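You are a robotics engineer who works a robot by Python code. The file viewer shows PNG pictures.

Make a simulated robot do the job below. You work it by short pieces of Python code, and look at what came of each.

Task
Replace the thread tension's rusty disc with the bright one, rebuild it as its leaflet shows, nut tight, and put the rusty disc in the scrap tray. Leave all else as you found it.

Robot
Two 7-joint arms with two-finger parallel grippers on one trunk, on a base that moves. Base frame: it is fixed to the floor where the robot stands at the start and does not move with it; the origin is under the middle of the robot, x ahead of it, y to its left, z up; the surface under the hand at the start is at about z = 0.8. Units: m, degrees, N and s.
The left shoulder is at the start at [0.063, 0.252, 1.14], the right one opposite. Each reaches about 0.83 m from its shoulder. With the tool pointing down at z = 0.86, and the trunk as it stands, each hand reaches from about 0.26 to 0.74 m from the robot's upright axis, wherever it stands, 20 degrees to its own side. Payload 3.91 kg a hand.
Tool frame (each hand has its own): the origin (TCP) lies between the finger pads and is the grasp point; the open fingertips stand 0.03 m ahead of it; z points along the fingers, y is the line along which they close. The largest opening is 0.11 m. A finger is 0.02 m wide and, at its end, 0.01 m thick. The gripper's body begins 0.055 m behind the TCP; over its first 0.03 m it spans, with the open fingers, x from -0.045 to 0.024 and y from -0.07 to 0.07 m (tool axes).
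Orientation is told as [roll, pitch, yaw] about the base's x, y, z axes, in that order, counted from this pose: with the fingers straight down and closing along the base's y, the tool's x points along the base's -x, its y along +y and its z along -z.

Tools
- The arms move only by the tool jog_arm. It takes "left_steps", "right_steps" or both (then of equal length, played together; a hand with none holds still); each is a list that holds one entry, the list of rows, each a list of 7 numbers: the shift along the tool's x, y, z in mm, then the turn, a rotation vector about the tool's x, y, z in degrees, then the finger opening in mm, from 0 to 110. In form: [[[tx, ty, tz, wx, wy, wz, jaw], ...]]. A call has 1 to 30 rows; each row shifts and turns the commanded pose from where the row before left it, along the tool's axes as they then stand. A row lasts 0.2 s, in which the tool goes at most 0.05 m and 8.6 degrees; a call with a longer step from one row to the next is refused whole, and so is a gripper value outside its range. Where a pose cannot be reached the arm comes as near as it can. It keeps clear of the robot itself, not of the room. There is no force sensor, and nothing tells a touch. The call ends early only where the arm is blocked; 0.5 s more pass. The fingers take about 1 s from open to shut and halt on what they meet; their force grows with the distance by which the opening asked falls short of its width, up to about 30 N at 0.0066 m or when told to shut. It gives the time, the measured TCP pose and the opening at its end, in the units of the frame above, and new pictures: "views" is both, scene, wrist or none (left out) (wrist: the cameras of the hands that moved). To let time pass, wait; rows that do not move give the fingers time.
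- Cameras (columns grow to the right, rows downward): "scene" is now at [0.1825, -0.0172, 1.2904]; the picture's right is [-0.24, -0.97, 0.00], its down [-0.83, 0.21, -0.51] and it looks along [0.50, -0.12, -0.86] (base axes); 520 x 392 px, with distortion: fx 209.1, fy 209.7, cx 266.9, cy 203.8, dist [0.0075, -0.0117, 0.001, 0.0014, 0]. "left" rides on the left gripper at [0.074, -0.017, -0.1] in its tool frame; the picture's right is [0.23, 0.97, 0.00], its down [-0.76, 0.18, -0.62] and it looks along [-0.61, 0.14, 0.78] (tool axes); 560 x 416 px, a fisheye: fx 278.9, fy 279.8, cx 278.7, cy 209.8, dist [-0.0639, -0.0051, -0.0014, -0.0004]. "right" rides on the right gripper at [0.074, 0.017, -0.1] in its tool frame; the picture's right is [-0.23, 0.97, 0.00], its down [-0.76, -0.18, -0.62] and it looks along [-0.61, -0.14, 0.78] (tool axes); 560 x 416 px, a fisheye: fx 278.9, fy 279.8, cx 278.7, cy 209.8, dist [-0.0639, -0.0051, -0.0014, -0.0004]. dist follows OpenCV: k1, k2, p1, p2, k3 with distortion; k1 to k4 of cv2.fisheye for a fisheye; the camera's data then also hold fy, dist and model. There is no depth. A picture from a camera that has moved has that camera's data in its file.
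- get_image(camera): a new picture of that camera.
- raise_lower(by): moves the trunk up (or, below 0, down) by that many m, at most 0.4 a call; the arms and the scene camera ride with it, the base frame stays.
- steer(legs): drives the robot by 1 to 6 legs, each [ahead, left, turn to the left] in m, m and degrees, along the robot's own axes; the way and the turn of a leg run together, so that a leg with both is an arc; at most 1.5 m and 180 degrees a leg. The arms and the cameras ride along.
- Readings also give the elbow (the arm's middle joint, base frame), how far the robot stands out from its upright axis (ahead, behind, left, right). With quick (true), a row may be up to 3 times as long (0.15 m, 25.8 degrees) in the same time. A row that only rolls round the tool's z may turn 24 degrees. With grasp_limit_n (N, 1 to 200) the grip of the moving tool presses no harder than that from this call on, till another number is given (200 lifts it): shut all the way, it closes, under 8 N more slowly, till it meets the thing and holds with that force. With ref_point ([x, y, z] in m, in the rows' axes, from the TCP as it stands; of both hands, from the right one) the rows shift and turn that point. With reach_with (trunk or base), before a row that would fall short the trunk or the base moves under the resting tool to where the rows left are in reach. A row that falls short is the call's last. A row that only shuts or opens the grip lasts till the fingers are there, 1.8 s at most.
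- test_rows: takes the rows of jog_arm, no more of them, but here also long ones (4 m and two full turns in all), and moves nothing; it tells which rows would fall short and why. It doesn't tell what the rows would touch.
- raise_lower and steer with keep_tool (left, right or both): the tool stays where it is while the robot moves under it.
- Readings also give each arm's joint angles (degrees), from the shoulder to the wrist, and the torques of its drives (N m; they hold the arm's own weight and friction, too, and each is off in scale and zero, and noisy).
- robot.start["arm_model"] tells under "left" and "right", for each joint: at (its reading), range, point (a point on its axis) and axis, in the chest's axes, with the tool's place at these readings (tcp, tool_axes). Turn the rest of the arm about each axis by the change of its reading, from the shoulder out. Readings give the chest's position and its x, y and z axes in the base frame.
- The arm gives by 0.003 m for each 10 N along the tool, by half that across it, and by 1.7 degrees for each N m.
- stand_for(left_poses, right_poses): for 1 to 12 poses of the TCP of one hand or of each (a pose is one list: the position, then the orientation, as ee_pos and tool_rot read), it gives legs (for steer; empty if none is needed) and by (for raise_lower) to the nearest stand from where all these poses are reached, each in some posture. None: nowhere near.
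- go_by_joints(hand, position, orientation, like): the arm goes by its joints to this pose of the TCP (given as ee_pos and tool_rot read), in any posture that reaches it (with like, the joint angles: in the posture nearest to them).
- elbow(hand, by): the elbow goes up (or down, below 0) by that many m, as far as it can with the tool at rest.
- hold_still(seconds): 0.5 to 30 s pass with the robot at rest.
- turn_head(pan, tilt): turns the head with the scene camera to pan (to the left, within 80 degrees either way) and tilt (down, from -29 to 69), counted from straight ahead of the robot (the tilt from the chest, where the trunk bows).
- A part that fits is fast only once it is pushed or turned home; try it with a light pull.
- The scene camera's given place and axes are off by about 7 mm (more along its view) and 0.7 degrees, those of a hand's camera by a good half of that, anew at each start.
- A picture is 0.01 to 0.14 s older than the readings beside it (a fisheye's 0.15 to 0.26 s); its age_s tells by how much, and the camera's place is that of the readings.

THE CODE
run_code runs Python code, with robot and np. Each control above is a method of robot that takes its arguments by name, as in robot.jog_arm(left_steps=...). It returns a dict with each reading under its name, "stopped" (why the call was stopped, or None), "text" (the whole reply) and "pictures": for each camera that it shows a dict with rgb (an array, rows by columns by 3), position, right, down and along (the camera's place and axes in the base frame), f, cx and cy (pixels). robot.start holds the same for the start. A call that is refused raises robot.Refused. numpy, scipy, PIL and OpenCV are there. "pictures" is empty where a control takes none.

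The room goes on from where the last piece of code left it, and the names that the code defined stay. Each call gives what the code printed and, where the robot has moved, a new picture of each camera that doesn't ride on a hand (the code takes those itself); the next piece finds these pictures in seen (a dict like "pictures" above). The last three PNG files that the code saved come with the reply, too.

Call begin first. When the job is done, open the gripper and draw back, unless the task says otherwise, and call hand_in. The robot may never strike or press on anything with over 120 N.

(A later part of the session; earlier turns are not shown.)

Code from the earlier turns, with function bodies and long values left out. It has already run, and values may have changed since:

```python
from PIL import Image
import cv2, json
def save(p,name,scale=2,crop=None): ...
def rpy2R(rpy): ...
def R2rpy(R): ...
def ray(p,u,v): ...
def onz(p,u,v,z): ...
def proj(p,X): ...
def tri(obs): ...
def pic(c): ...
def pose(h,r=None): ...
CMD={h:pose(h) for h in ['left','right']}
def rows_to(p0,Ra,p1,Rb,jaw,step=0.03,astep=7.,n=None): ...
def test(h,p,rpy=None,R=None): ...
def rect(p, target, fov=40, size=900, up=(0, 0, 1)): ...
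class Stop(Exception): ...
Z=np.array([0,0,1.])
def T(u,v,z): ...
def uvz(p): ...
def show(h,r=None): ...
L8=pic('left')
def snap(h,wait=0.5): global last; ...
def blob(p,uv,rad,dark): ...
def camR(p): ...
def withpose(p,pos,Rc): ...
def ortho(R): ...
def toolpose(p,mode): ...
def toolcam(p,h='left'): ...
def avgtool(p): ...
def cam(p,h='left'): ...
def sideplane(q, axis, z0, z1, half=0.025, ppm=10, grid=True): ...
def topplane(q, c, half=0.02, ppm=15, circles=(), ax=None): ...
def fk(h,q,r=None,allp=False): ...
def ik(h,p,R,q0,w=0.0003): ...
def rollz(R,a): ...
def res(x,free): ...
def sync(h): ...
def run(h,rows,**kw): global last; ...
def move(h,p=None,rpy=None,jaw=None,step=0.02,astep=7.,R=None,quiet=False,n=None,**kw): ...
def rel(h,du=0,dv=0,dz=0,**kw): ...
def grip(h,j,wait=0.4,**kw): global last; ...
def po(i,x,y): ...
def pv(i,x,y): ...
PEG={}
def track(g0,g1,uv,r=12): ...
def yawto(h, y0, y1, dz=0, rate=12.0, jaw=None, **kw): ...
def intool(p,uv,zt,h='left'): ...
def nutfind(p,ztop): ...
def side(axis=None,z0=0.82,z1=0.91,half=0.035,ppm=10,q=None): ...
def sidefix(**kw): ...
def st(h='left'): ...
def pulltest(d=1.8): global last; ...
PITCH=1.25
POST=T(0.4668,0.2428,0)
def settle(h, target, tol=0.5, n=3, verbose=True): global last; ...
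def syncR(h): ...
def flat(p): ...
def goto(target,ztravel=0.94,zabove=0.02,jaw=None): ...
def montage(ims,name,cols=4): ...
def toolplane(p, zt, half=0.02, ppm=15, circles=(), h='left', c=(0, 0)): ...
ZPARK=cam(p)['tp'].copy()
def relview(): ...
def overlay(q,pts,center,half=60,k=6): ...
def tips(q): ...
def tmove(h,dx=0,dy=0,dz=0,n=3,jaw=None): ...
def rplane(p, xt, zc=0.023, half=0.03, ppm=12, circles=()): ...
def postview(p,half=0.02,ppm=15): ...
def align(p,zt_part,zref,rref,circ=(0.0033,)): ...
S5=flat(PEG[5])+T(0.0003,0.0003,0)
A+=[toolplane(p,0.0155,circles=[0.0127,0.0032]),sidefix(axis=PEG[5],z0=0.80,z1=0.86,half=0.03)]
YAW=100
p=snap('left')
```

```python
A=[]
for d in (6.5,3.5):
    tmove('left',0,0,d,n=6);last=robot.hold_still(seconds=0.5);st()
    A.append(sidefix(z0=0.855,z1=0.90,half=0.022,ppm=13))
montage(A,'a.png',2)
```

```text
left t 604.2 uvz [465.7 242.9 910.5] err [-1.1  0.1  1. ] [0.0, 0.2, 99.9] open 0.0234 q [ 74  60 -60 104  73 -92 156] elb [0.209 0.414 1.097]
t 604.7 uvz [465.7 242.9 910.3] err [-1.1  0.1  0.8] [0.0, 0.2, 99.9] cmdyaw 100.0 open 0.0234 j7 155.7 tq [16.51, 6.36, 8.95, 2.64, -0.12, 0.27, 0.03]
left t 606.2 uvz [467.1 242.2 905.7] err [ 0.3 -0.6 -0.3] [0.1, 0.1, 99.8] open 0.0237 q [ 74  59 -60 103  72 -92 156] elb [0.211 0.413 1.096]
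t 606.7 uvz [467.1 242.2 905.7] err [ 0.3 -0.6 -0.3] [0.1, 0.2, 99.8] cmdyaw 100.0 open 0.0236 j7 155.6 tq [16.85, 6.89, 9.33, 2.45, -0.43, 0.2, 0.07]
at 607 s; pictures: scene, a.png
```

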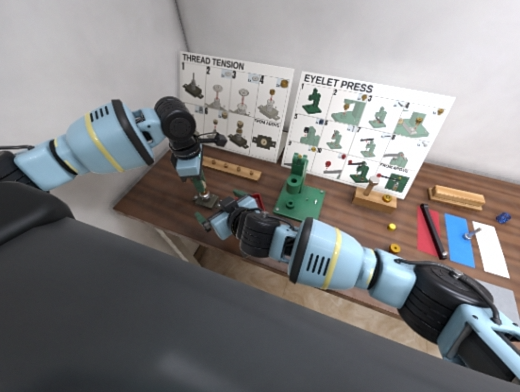

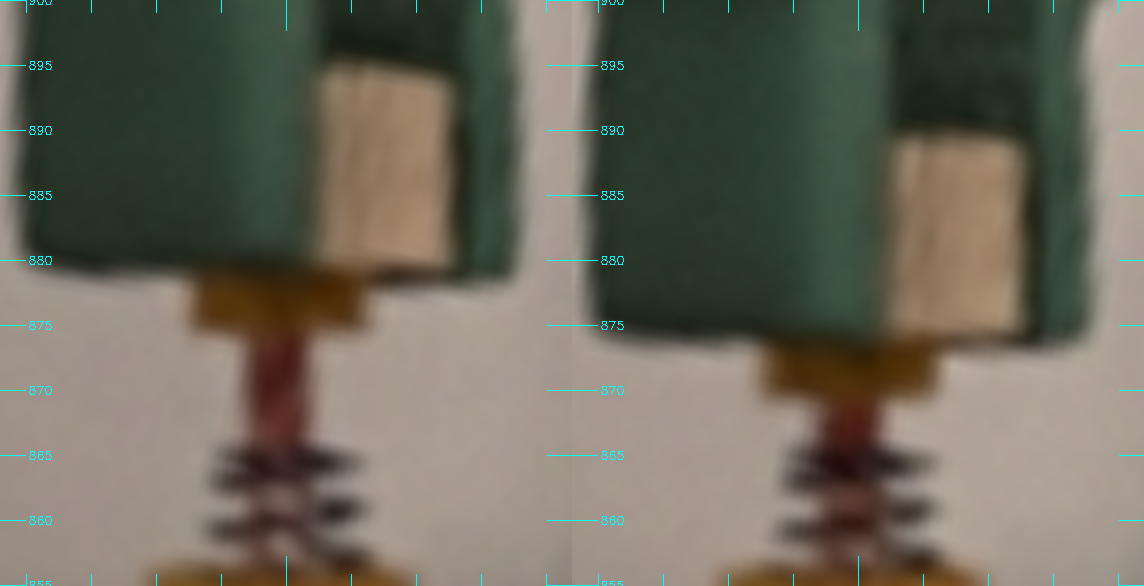

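```python
A=[];TIN=0
for y1 in (0,-100,-200):
    yawto('left',YAW,y1,dz=-(100/360*PITCH+0.2),rate=8);TIN+=YAW-y1;YAW=y1;st()
last=robot.hold_still(seconds=0.5)
A.append(sidefix(z0=0.855,z1=0.90,half=0.022,ppm=13))
rel('left',dz=2.5,n=2,quiet=True);last=robot.hold_still(seconds=0.5);st()
A.append(sidefix(z0=0.855,z1=0.90,half=0.022,ppm=13))
rel('left',dz=-1.5,n=2,quiet=True);st()
montage(A,'a.png',2)
```

```text
t 609.6 uvz [466.5 242.3 905.4] err [-0.3 -0.5 -0.1] [-0.1, -0.2, 0.3] cmdyaw -0.0 open 0.0236 j7 56.9 tq [19.27, 4.73, 10.21, 2.48, -0.46, 0.95, 0.01]
t 612.5 uvz [466.9 242.6 905.2] err [ 0.1 -0.2  0.3] [0.1, -0.1, -99.6] cmdyaw -100.0 open 0.0236 j7 -42.4 tq [18.44, 4.74, 10.5, 2.34, -0.64, 0.83, 0.01]
t 615.4 uvz [467.3 242.2 905. ] err [ 0.5 -0.6  0.6] [0.1, 0.0, 160.2] cmdyaw 160.0 open 0.0236 j7 -142.2 tq [19.46, 4.34, 10.52, 1.49, -0.88, 0.75, -0.02]
t 616.9 uvz [467.3 242.2 905. ] err [ 0.5 -0.6 -1.9] [0.0, 0.0, 160.2] cmdyaw 160.0 open 0.0236 j7 -142.1 tq [21.58, 4.26, 12.62, 2.11, -0.55, 0.8, -0.01]
t 617.4 uvz [467.3 242.2 905. ] err [ 0.5 -0.6 -0.4] [0.1, 0.0, 160.2] cmdyaw 160.0 open 0.0236 j7 -142.1 tq [18.67, 5.03, 11.05, 2.56, -0.45, 0.4, 0.11]
at 617 s; pictures: scene, a.png
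```

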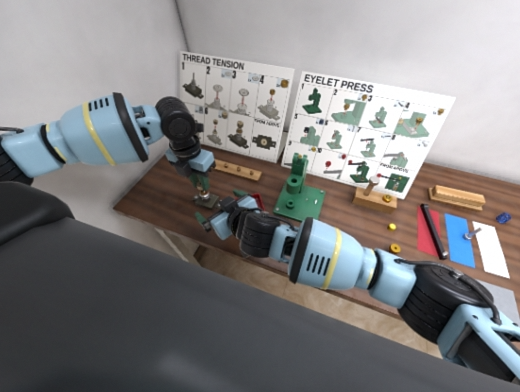

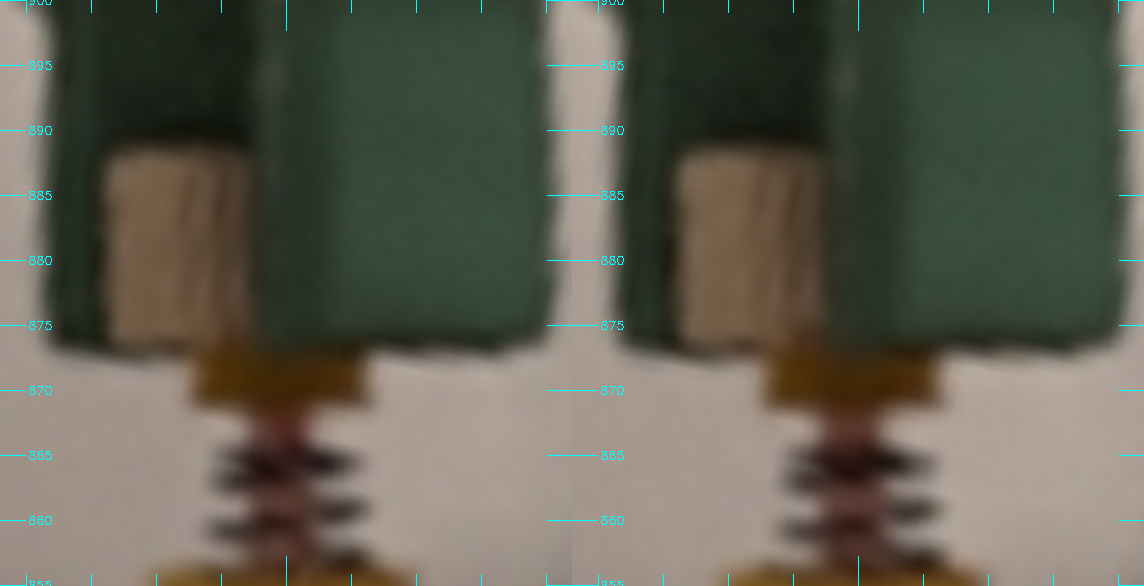

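```python
PITCH=1.0;ZT=0.8892
def regrip(zt):
    global YAW
    grip('left',36,wait=0)
    yawto('left',YAW,100,rate=20);YAW=100
    p=settle('left',POST+(zt+0.015)*Z,n=2,tol=0.6);X,Xt,c=nutfind(p,zt);print('nut in tool',(Xt*1000).round(2))
    if np.abs(Xt[:2]).max()>0.0005: tmove('left',Xt[0]*900,Xt[1]*900,0,n=1)
    grip('left',0,grasp_limit_n=30)
A=[]
for k in range(2):
    regrip(ZT)
    for y1 in (0,-100,-200):
        yawto('left',YAW,y1,dz=-(100/360*PITCH),rate=8);TIN+=YAW-y1;ZT-=(YAW-y1)/360*PITCH/1000;YAW=y1;st()
        if last['left_joint torques'][6]<-0.15: raise Stop('torque')
    A.append(sidefix(z0=0.85,z1=0.895,half=0.022,ppm=13))
montage(A,'a.png',2);print(TIN)
```

```text
left opening 0.0354 uvz [466.  243.3 907.4] tq [15.95, 3.79, 8.77, 1.92, -0.2, 0.29, 0.06]
settled [467.2 242.4 903.8] err [ 0.4 -0.4 -0.4] [  0.02   0.09 100.1 ]
nut in tool [ 0.02  0.58 14.56]
left t 623.5 uvz [466.4 242.4 903.3] err [ 0.1 -0.2 -0.9] [0.0, 0.1, 100.1] open 0.0354 q [ 75  60 -62 103  73 -91 156] elb [0.208 0.416 1.097]
left opening 0.0242 uvz [466.4 244.4 904.5] tq [15.85, 5.8, 8.63, 2.85, 0.23, 0.15, 0.02]
t 627.6 uvz [466.9 243.1 902.9] err [ 0.6  0.6 -1. ] [-0.2, -0.4, 0.5] cmdyaw 0.0 open 0.0242 j7 57.1 tq [15.41, 5.6, 8.12, 3.43, 0.41, -0.02, 0.01]
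t 630.5 uvz [466.  241.7 903.2] err [-0.3 -0.8 -0.4] [0.1, 0.0, -99.7] cmdyaw -100.0 open 0.0242 j7 -42.2 tq [16.35, 5.75, 8.46, 2.45, 0.39, -0.46, 0.03]
t 633.9 uvz [465.2 243.3 901.4] err [-1.2  0.8 -2. ] [0.1, 0.2, 160.3] cmdyaw 160.0 open 0.0242 j7 -142.3 tq [17.21, 3.95, 9.73, 1.83, -0.15, 0.17, 0.09]
left opening 0.0364 uvz [465.2 243.6 901.9] tq [16.04, 4.16, 8.78, 1.63, -0.21, 0.34, 0.01]
settled [466.2 242.9 903.5] err [-0.6  0.1  0.2] [ -0.19  -0.21 100.37]
nut in tool [ 0.32  0.17 15.18]
left opening 0.0243 uvz [466.7 242.9 903.9] tq [16.58, 5.78, 8.83, 2.62, -0.17, 0.33, 0.04]
t 643.2 uvz [465.6 242.7 903.5] err [-1.2 -0.1  0.4] [0.0, -0.2, 0.6] cmdyaw 0.0 open 0.0243 j7 57.1 tq [15.7, 4.99, 8.36, 3.42, 0.33, -0.05, 0.01]
t 646.1 uvz [465.4 242.4 903.2] err [-1.4 -0.4  0.4] [0.1, 0.0, -99.3] cmdyaw -100.0 open 0.0243 j7 -42.1 tq [15.81, 5.45, 8.15, 3.02, 0.47, -0.03, 0.0]
t 649.0 uvz [465.4 243.8 902.5] err [-1.4  1.  -0. ] [0.1, 0.1, 160.4] cmdyaw 160.0 open 0.0242 j7 -141.9 tq [17.65, 4.74, 9.53, 2.77, 0.04, 0.07, 0.02]
900
at 649 s; pictures: scene, a.png
```

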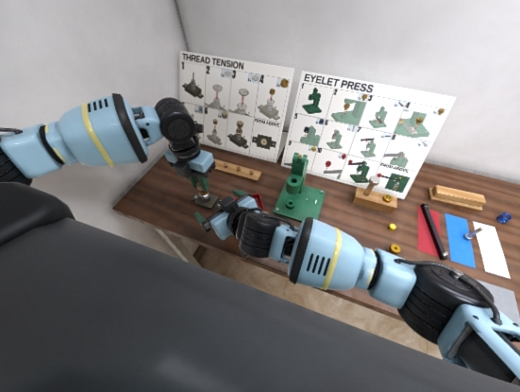

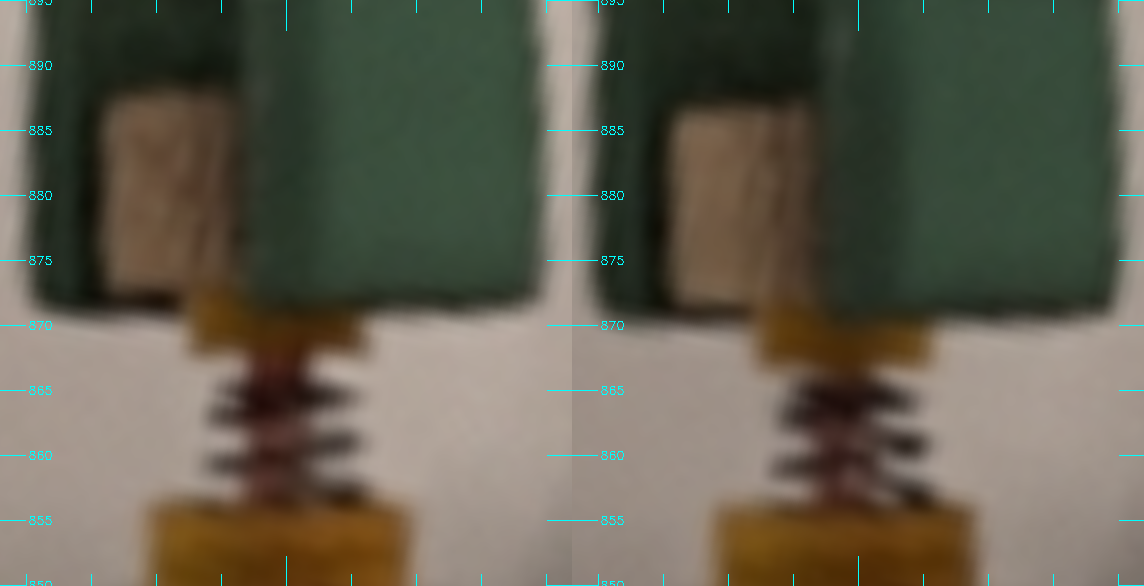

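```python
A=[];tight=False
for k in range(2):
    regrip(ZT)
    while YAW>-200:
        yawto('left',YAW,YAW-30,dz=-(30/360*PITCH),rate=6);TIN+=30;ZT-=30/360*PITCH/1000;YAW-=30
        lag=(last['left_tool_rot'][2]-YAW+180)%360-180
        print(TIN,'tq7',last['left_joint torques'][6],'lag',round(lag,1),'open',last['left_opening'],'z',last['left_ee_pos'][2])
        if last['left_joint torques'][6]<-0.15 or lag>2: tight=True;break
    A.append(sidefix(z0=0.85,z1=0.895,half=0.022,ppm=13))
    if tight: break
montage(A,'a.png',2)
```

```text
left opening 0.0361 uvz [465.2 244.8 904.1] tq [15.96, 4.7, 9.06, 1.5, -0.09, 0.28, 0.03]
settled [466.5 242.6 901.6] err [-0.3 -0.2 -0.9] [ -0.08  -0.03 100.29]
nut in tool [ 0.64 -0.65 14.08]
left t 655.9 uvz [465.6 242.2 902.1] err [-2.  -0.3 -0.4] [-0.1, 0.0, 100.3] open 0.0361 q [ 75  60 -62 103  73 -91 156] elb [0.209 0.411 1.094]
left opening 0.0236 uvz [467.7 242.2 903.1] tq [16.29, 6.05, 8.81, 2.48, -0.11, 0.26, 0.04]
930 tq7 0.1 lag 0.4 open 0.0236 z 0.903
960 tq7 -0.03 lag 0.4 open 0.0236 z 0.9019
990 tq7 -0.01 lag 0.4 open 0.0236 z 0.9019
1020 tq7 -0.03 lag 0.3 open 0.0236 z 0.9019
1050 tq7 -0.03 lag 0.8 open 0.0236 z 0.9018
1080 tq7 0.0 lag 0.6 open 0.0236 z 0.902
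1110 tq7 0.0 lag 0.6 open 0.0236 z 0.902
1140 tq7 0.0 lag 0.4 open 0.0236 z 0.9005
1170 tq7 0.0 lag 0.3 open 0.0236 z 0.9004
1200 tq7 -0.03 lag 0.5 open 0.0236 z 0.9018
left opening 0.0353 uvz [466.2 242.8 902.3] tq [16.32, 3.87, 8.64, 1.57, -0.19, 0.26, 0.05]
settled [466.3 242.9 900.7] err [-0.5  0.1 -1. ] [ -0.04  -0.13 100.24]
nut in tool [ 0.95 -0.1  13.97]
left t 678.7 uvz [468.  242.8 900. ] err [ 0.7  0.7 -1.7] [-0.1, -0.2, 100.3] open 0.0353 q [ 74  59 -60 103  72 -92 156] elb [0.213 0.413 1.092]
left opening 0.0245 uvz [468.1 242.8 900.7] tq [17.04, 6.3, 9.31, 2.42, -0.62, 0.62, 0.05]
1230 tq7 0.0 lag 0.5 open 0.0245 z 0.9006
1260 tq7 -0.02 lag 0.7 open 0.0245 z 0.9017
1290 tq7 -0.03 lag 0.4 open 0.0245 z 0.9016
1320 tq7 -0.04 lag 0.3 open 0.0245 z 0.9011
1350 tq7 -0.03 lag 0.6 open 0.0245 z 0.901
1380 tq7 -0.06 lag 0.6 open 0.0245 z 0.9009
1410 tq7 -0.06 lag 0.5 open 0.0245 z 0.9011
1440 tq7 -0.07 lag 0.5 open 0.0242 z 0.901
1470 tq7 -0.1 lag 0.6 open 0.0241 z 0.9009
1500 tq7 -0.08 lag 0.7 open 0.0237 z 0.9009
at 693 s; pictures: scene, a.png
```

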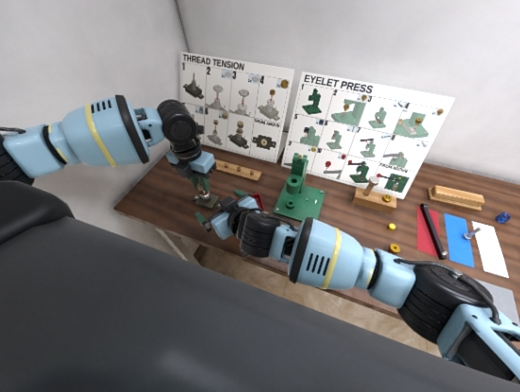

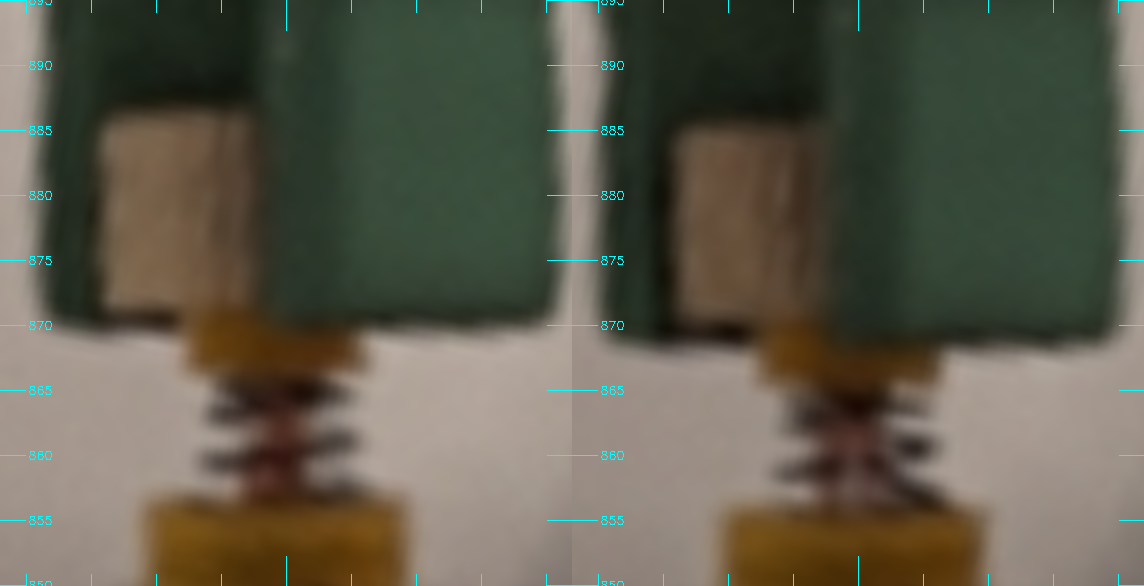

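```python
ZT=0.8853
regrip(ZT)
def knurl(p):
    q=toolcam(p);a=np.radians(np.arange(-60,60,0.25));zs=np.arange(0.0175,0.029,0.00015)
    P=np.stack([np.broadcast_to(0.0126*np.cos(a),(len(zs),len(a))),np.broadcast_to(-0.0126*np.sin(a),(len(zs),len(a))),np.broadcast_to(zs[:,None],(len(zs),len(a)))],-1)
    m=proj(q,P.reshape(-1,3)).reshape(len(zs),len(a),2).astype(np.float32)
    return cv2.remap(p['rgb'],m[...,0],m[...,1],cv2.INTER_CUBIC)
K=[knurl(snap('left'))]
for i in range(10):
    yawto('left',YAW,YAW-7,rate=3.5);TIN+=7;YAW-=7
    t1=last['left_joint torques'][6];p=snap('left');K.append(knurl(p))
    lag=(last['left_tool_rot'][2]-YAW+180)%360-180
    print(TIN,'tq7',t1,last['left_joint torques'][6],'lag',round(lag,1),'open',last['left_opening'])
    if t1<-0.22 or lag>2: break
Image.fromarray(np.vstack(K)).resize((960,len(np.vstack(K)))).save('a.png')
Image.fromarray(sidefix(z0=0.825,z1=0.895,half=0.025,ppm=12)).save('b.png')
```

```text
left opening 0.0355 uvz [467.  242.9 901.9] tq [16.01, 3.97, 8.74, 1.71, -0.2, 0.2, 0.1]
settled [466.5 243.1 900.7] err [-0.3  0.3  0.4] [  0.07   0.02 100.53]
nut in tool [ 0.17  0.2  15.4 ]
left opening 0.0245 uvz [466.3 243.2 900.4] tq [16.16, 6.17, 8.97, 2.12, -0.22, 0.35, 0.03]
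1507 tq7 -0.14 -0.06 lag 0.6 open 0.0245
1514 tq7 -0.12 -0.05 lag 0.7 open 0.0244
1521 tq7 -0.1 -0.01 lag 0.6 open 0.024
1528 tq7 -0.13 -0.01 lag 0.7 open 0.0237
1535 tq7 -0.13 0.02 lag 0.5 open 0.0237
1542 tq7 -0.17 -0.04 lag 0.9 open 0.0237
1549 tq7 -0.16 0.0 lag 0.4 open 0.0237
1556 tq7 -0.16 -0.07 lag 0.7 open 0.0237
1563 tq7 -0.18 -0.06 lag 0.8 open 0.0236
1570 tq7 -0.14 -0.03 lag 0.7 open 0.0236
at 714 s; pictures: scene, a.png, b.png
```

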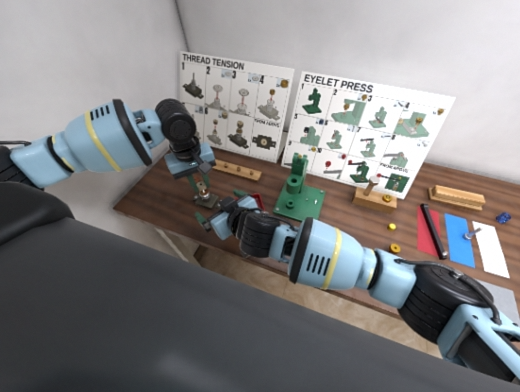

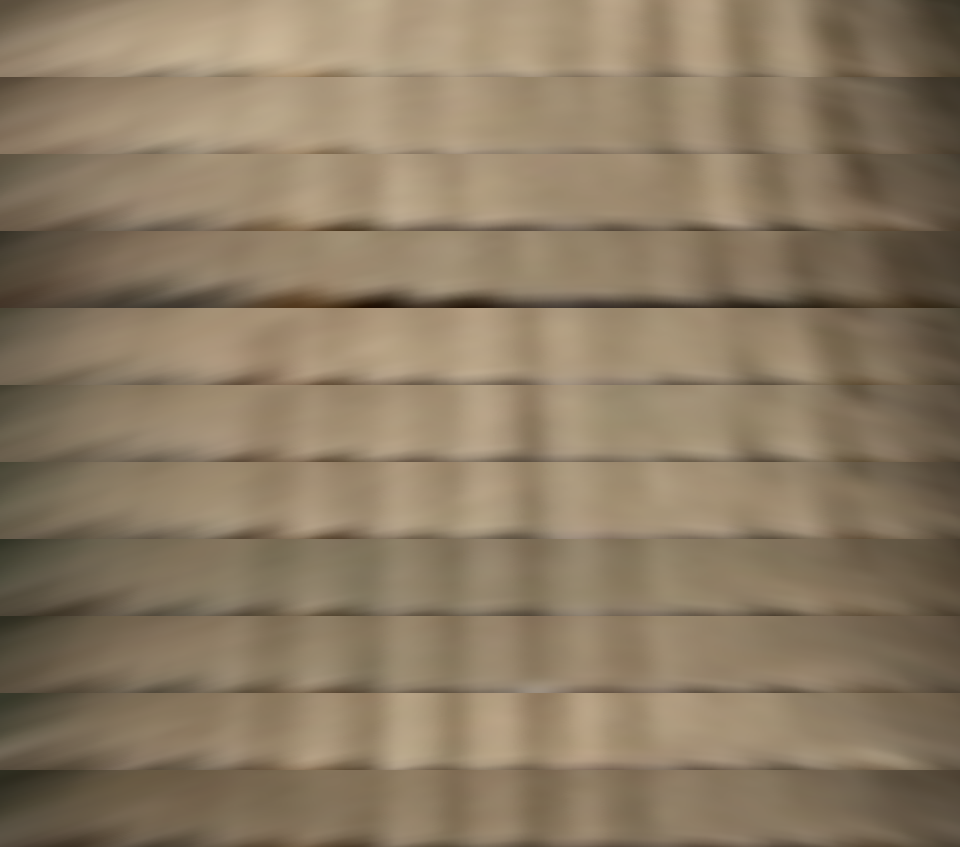

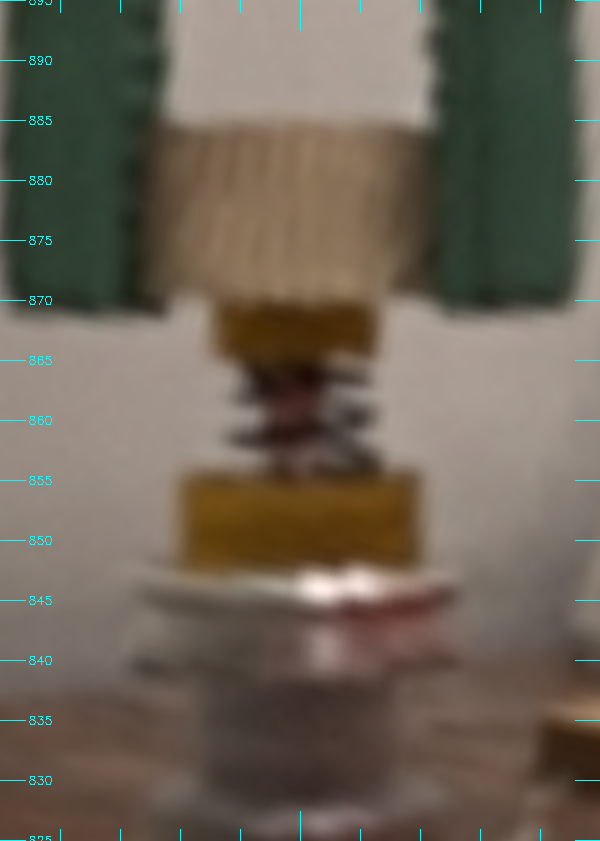

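```python
K=[knurl(snap('left'))]
for i in range(10):
    yawto('left',YAW,YAW-7,rate=3.5);TIN+=7;YAW-=7
    t1=last['left_joint torques'][6];lag=(last['left_tool_rot'][2]-YAW+180)%360-180
    p=snap('left');K.append(knurl(p))
    print(TIN,'tq7',t1,last['left_joint torques'][6],'lag',round(lag,1),'open',last['left_opening'])
    if t1<-0.28 or lag>2: break
Image.fromarray(np.vstack(K)).resize((960,len(np.vstack(K)))).save('a.png')
Image.fromarray(sidefix(z0=0.82,z1=0.895,half=0.025,ppm=12)).save('b.png')
```

```text
1577 tq7 -0.2 -0.07 lag 0.9 open 0.0236
1584 tq7 -0.2 -0.05 lag 0.6 open 0.0236
1591 tq7 -0.17 -0.12 lag 1.2 open 0.0236
1598 tq7 -0.45 -0.38 lag 1.3 open 0.0237
at 720 s; pictures: scene, a.png, b.png
```

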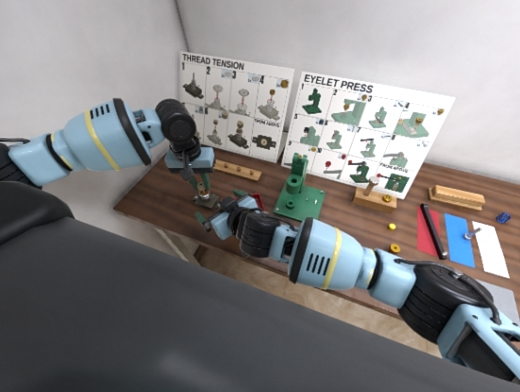

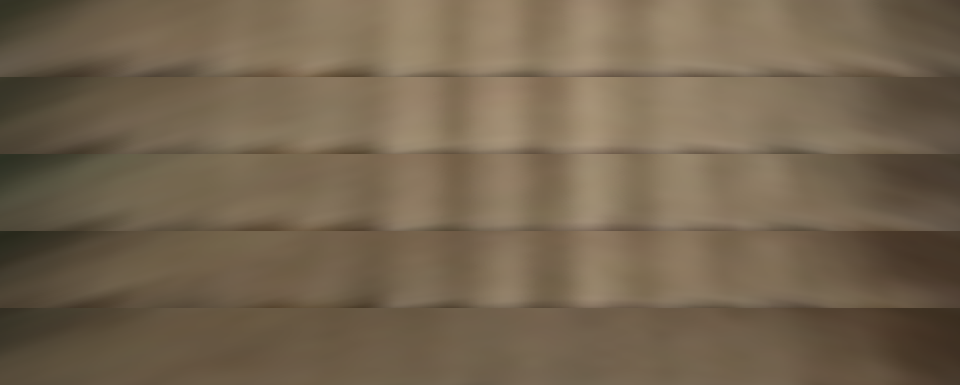

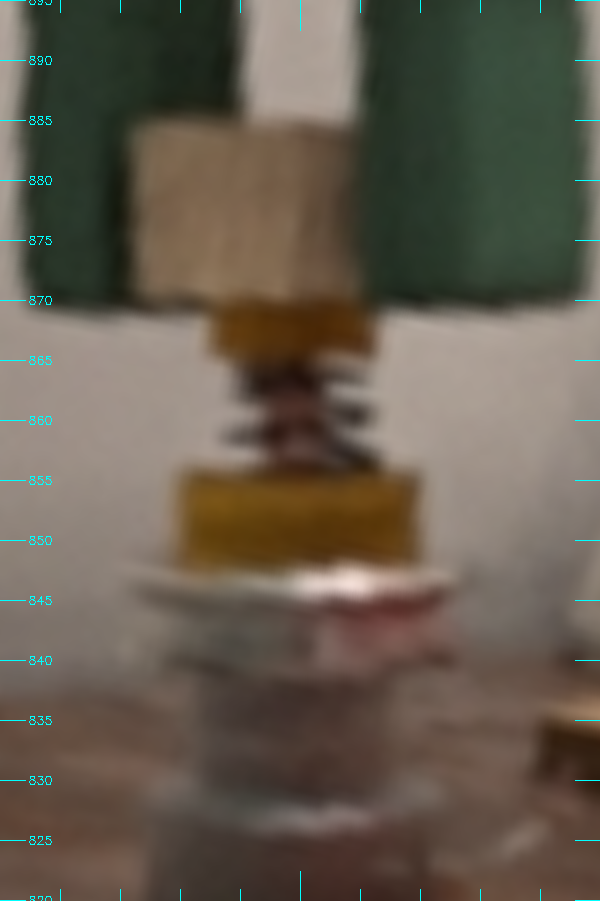

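```python
run('left',[[0,0,0,0,0,0,30]]);run('left',[[0,0,0,0,0,0,40]])
rel('left',dz=35,n=5)
yawto('left',YAW,-47,rate=10);YAW=-47
A=[sidefix(z0=0.825,z1=0.895,half=0.03)]
syncR('left')
goto(flat(ZPARK)+0.86*Z,zabove=0.0,ztravel=0.935)
p=settle('left',flat(ZPARK)+0.85*Z,n=2,tol=0.6)
A.append(topplane(cam(p),flat(ZPARK)+0.8037*Z,0.03,10,[0.0033,0.011]))
move('left',flat(ZPARK)+0.834*Z,step=0.005)
p=snap('left');zt=cam(p)['tp'][2]-0.8037;print(uvz(cam(p)['tp'])*1000)
A.append(toolplane(p,zt,circles=[0.0033,0.011]))
montage(A,'a.png',3)
```

```text
left t 722.6 uvz [467.1 243.1 935.6] err [0.3 0.3 0.3] [0.1, -0.3, 2.7] open 0.04 q [ 82  61 -66 105  77 -92  60] elb [0.215 0.418 1.117]
settled [534.8 331.6 849.4] err [-0.1 -0.1 -0.6] [  0.09   0.18 -46.87]
left t 731.5 uvz [531.5 335.  833.4] err [-3.5  3.3 -0.6] [0.1, 0.2, -46.9] open 0.04 q [ 78  54 -70  72  74 -79 -13] elb [0.236 0.391 1.09 ]
[532.02968156 334.47611568 833.20239838]
at 732 s; pictures: scene, a.png
```

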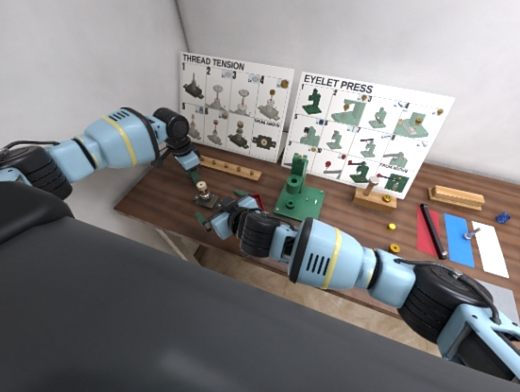

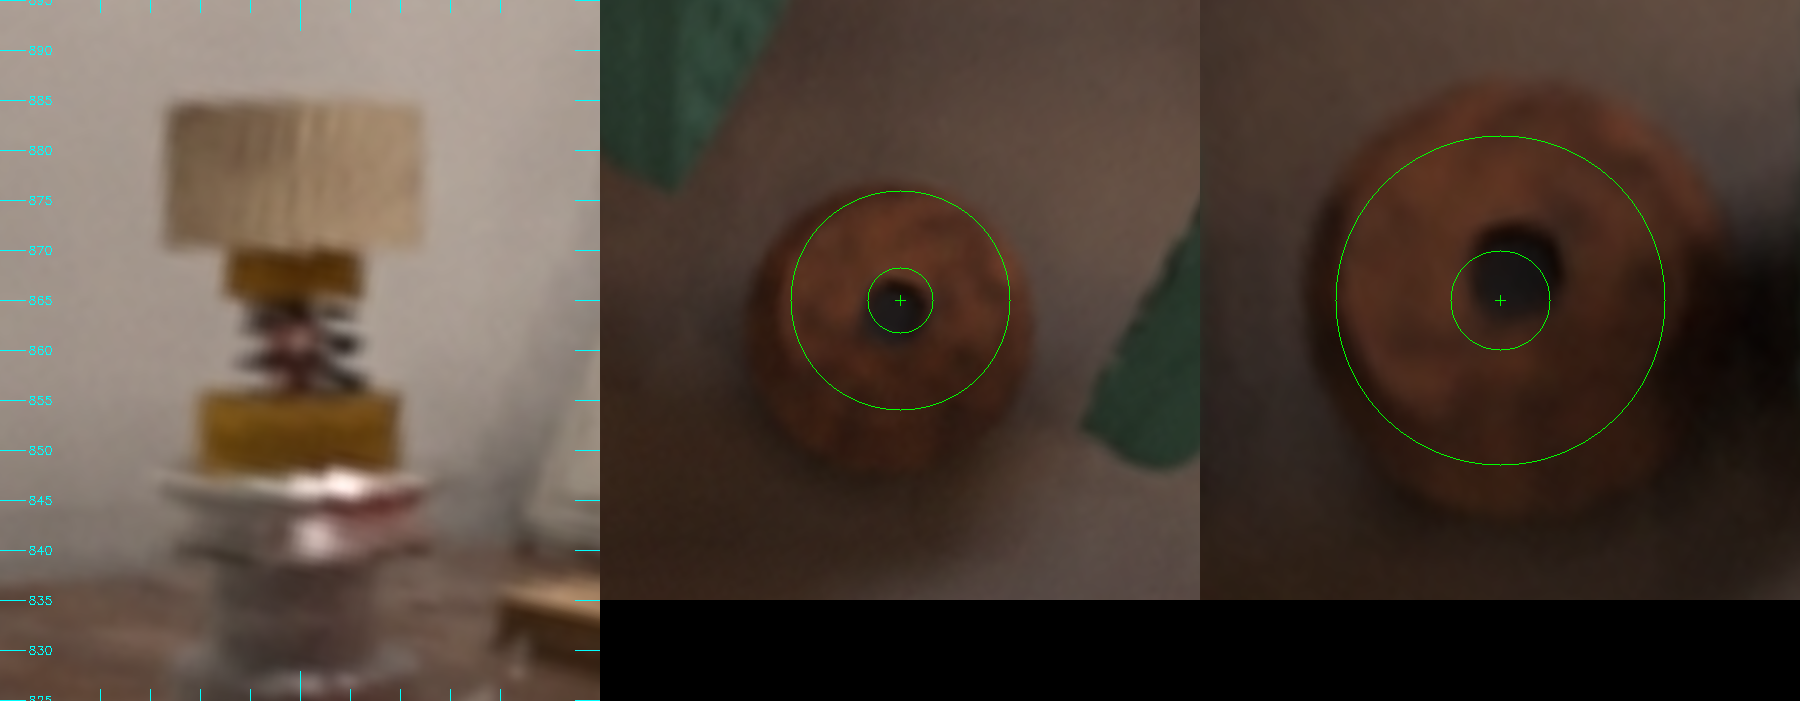

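```python
tmove('left',-1.3,-1.0,2.4,n=3,jaw=35)
p=snap('left');print(uvz(cam(p)['tp'])*1000);A=[toolplane(p,0.028,circles=[0.0033,0.011])]
grip('left',0,grasp_limit_n=7,wait=1.0)
rel('left',dz=12,n=6);p=snap('left');A.append(toolplane(p,0.028,circles=[0.0033,0.011]))
montage(A,'a.png',2)
```

```text
left t 732.9 uvz [534.3 331.1 830.4] err [-1.2  0.9 -1.2] [-0.3, 0.4, -46.9] open 0.0347 q [ 78  53 -70  71  74 -79 -14] elb [0.238 0.385 1.089]
[534.63286494 331.3700877  830.38944293]
left opening 0.0284 uvz [534.3 331.  830.3] tq [18.74, 6.0, 8.16, 2.33, -0.09, 0.19, 0.02]
left t 736.6 uvz [533.8 331.1 842.8] err [-1.8  0.9 -0.8] [-0.3, 0.4, -46.9] open 0.0284 q [ 79  54 -70  72  75 -80 -13] elb [0.239 0.389 1.094]
at 737 s; pictures: scene, a.png
```

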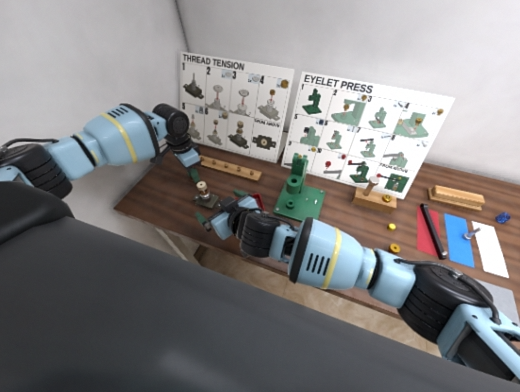

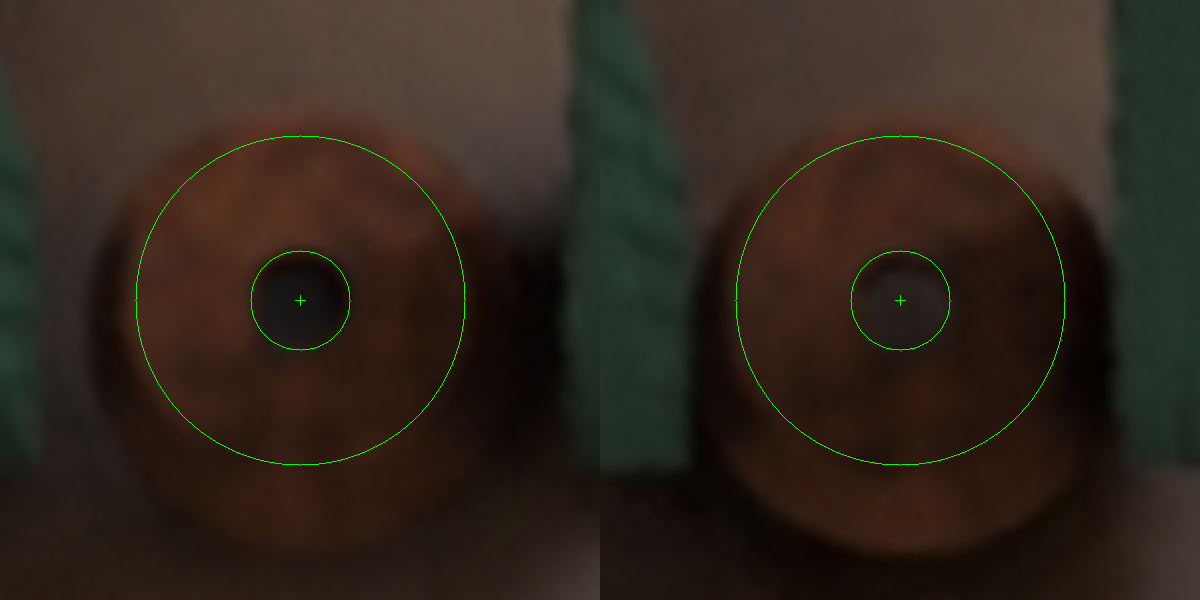

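```python
move('left',flat(CMD['left'][0])+0.955*Z,step=0.015)
move('right',T(0.40,0.10,0.97),[0,-55,43],step=0.015)
move('right',T(0.40,-0.05,1.06),[0,-50,35])
move('right',T(0.45,-0.30,1.07),[0,-35,5])
TR=T(0.4755,0.110,0)
move('left',TR+0.955*Z,[0,0,19],step=0.015,astep=5)
move('left',TR+0.89*Z,step=0.015)
p=snap('left');q=cam(p)
ax=(-q['tR'][:,1]*[1,1,0],q['tR'][:,0]*[1,1,0])
montage([topplane(q,TR+0.826*Z,0.07,5,[0.015],ax=ax),topplane(q,TR+0.802*Z,0.07,5,[0.015],ax=ax)],'a.png',2)
```

```text
left t 739.1 uvz [534.9 331.2 952.8] err [-0.6  1.  -2.2] [-0.3, 0.4, -46.9] open 0.0284 q [ 89  58 -67  80  79 -93 -10] elb [0.237 0.408 1.133]
right t 741.0 uvz [400.9 100.1 971.6] err [0.9 0.1 1.6] [0.1, -54.8, 42.9] open 0.1101 q [ 84   1 -87 103  26 -57  49] elb [ 0.347 -0.342  1.049]
right t 743.3 uvz [ 401.1  -49.2 1060.4] err [1.1 0.8 0.4] [-0.2, -50.1, 35.6] open 0.1101 q [ 93  22 -77 129  42 -73  52] elb [ 0.354 -0.462  1.106]
right t 746.5 uvz [ 453.4 -298.4 1072. ] err [3.4 1.6 2. ] [0.0, -34.9, 4.9] open 0.1101 q [ 96  56 -68 134  64 -82  53] elb [ 0.255 -0.622  1.158]
left t 750.2 uvz [473.1 108.6 952.7] err [-2.4 -1.4 -2.3] [0.1, 0.1, 18.9] open 0.0284 q [  86   44  -67  106   75 -100   94] elb [0.285 0.351 1.1  ]
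left t 751.5 uvz [474.6 109.8 887.2] err [-0.9 -0.2 -2.8] [0.1, 0.2, 18.9] open 0.0284 q [ 80  43 -70 103  69 -94  91] elb [0.275 0.346 1.07 ]
at 752 s; pictures: scene, a.png
```

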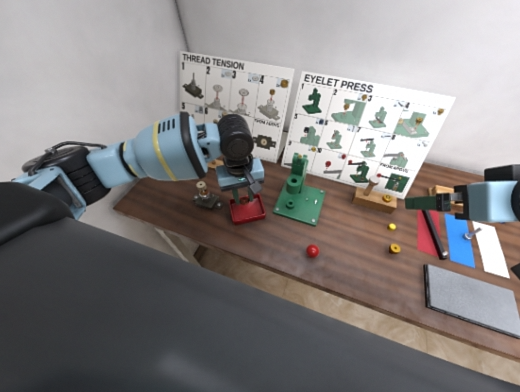

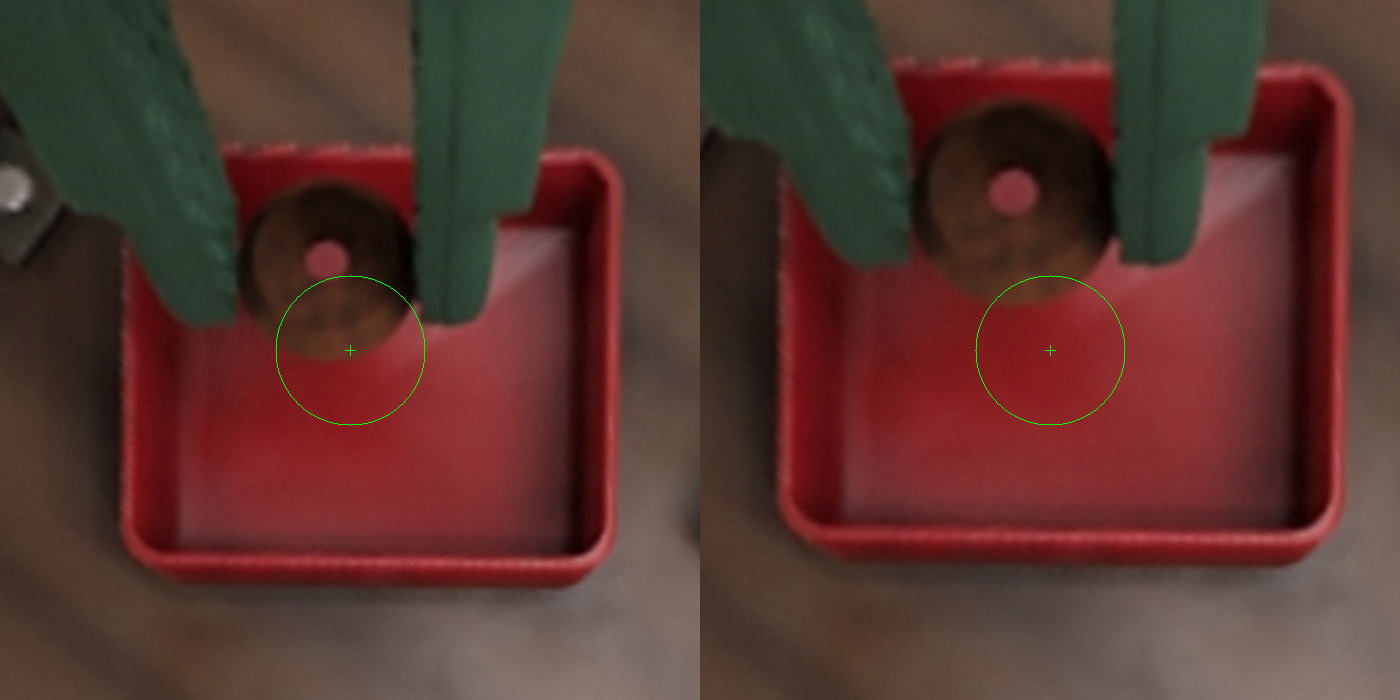

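```python
tmove('left',1,-4,40,n=6)
z=cam(snap('left'))['tp'][2]
rel('left',dz=(0.8352-z)*1000,n=6);p=snap('left');A=[toolplane(p,0.030,half=0.05,ppm=6)]
run('left',[[0,0,0,0,0,0,33]]);run('left',[[0,0,0,0,0,0,39]]);p=snap('left');A.append(toolplane(p,0.030,half=0.05,ppm=6))
rel('left',dz=60,n=6);p=snap('left');A.append(topplane(cam(p),TR+0.803*Z,0.06,5))
montage(A,'a.png',3)
```

```text
left t 753.6 uvz [473.6 107.5 848.2] err [-3.5  1.3 -1.8] [0.1, 0.2, 18.8] open 0.0284 q [ 77  42 -72 100  66 -89  90] elb [0.271 0.34  1.058]
left t 755.6 uvz [475.7 107.7 836.9] err [-1.3  1.5  0. ] [0.1, 0.2, 18.8] open 0.0284 q [ 76  41 -72  98  64 -88  89] elb [0.273 0.338 1.051]
left t 759.4 uvz [474.7 106.9 895. ] err [-2.3  0.7 -1.9] [0.1, 0.1, 18.9] open 0.0392 q [ 81  43 -71 103  70 -94  92] elb [0.282 0.348 1.076]
at 760 s; pictures: scene, a.png
```

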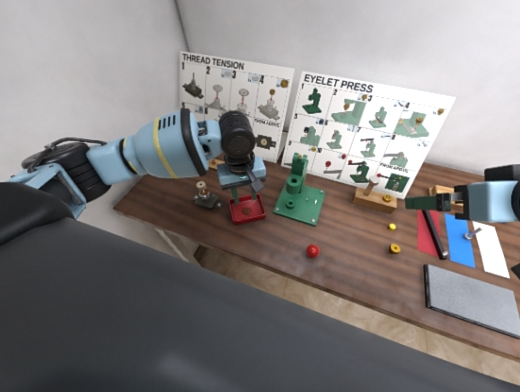

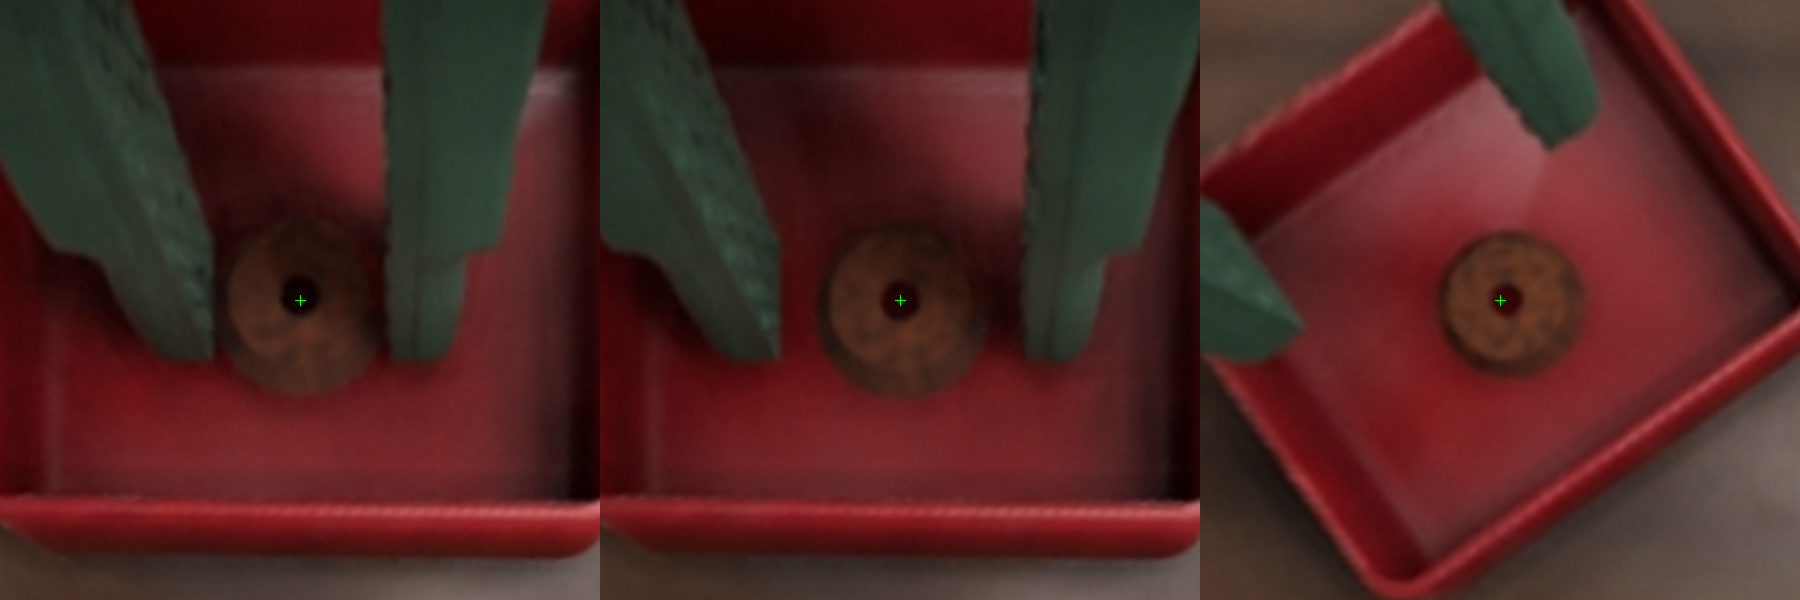

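```python
move('left',T(0.48,0.15,0.98),[0,0,-10],step=0.015,astep=5)
move('left',T(0.50,0.21,0.975),[0,-20,-17],jaw=110,step=0.015,astep=5)
last=robot.elbow(hand='left',by=-0.07);show('left');syncR('left')
move('left',T(0.495,0.235,0.94),[0,-35,-17],step=0.012,astep=4)
assert uvz(last['left_elbow'])[1]<0.44
move('left',T(0.49,0.24,0.885),[0,-42,-17],step=0.012,astep=4)
p=snap('left')
montage([sideplane(cam(L8),POST,0.80,0.895,ppm=10),sideplane(cam(p),POST,0.80,0.895,ppm=10)],'a.png',2)
move('left',T(0.50,0.23,0.96),[0,-30,-17],step=0.015,astep=4)
move('left',T(0.50,0.21,1.04),[0,-15,-17],step=0.015,astep=4)
save(snap('left'),'left.png',2);save(pic('scene'),'b.png',2.5)
```

```text
left t 761.7 uvz [480.3 151.6 979.5] err [ 0.3  1.6 -0.5] [0.1, 0.1, -10.0] open 0.0392 q [  89   49  -67  106   78 -100   60] elb [0.273 0.373 1.119]
left t 763.2 uvz [498.8 212.2 974.1] err [-1.2  2.2 -0.9] [0.3, -19.8, -17.6] open 0.1101 q [ 84  62 -65 114  65 -83  48] elb [0.209 0.422 1.129]
left t 764.5 [0.5391, 0.0569, 0.9736] uvz [0.4989 0.212  0.9736] [0.3, -19.6, -17.6] open 0.1101 q [63.1, 53.6, -38.1, 114.1, 56.1, -95.5, 41.2] elb [0.21  0.397 1.058] stop None
left t 766.3 uvz [494.9 233.8 939.6] err [-0.1 -1.2 -0.4] [-0.2, -34.8, -16.7] open 0.1101 q [ 48  62 -35 121  43 -74  46] elb [0.145 0.428 1.058]
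left t 767.8 uvz [489.  238.9 884. ] err [-1.  -1.1 -1. ] [-0.2, -42.0, -16.8] open 0.1101 q [ 37  62 -36 120  28 -60  51] elb [0.12  0.427 1.042]
left t 769.8 uvz [499.2 228.1 961. ] err [-0.8 -1.9  1. ] [-0.3, -30.0, -16.8] open 0.1101 q [ 54  59 -35 119  49 -83  43] elb [0.171 0.416 1.057]
left t 771.5 uvz [ 499.1  208.2 1040.4] err [-0.9 -1.8  0.4] [-0.2, -15.1, -16.7] open 0.1101 q [  77   53  -42  111   67 -105   44] elb [0.237 0.394 1.095]
at 772 s; pictures: scene, a.png, left.png, b.png
```

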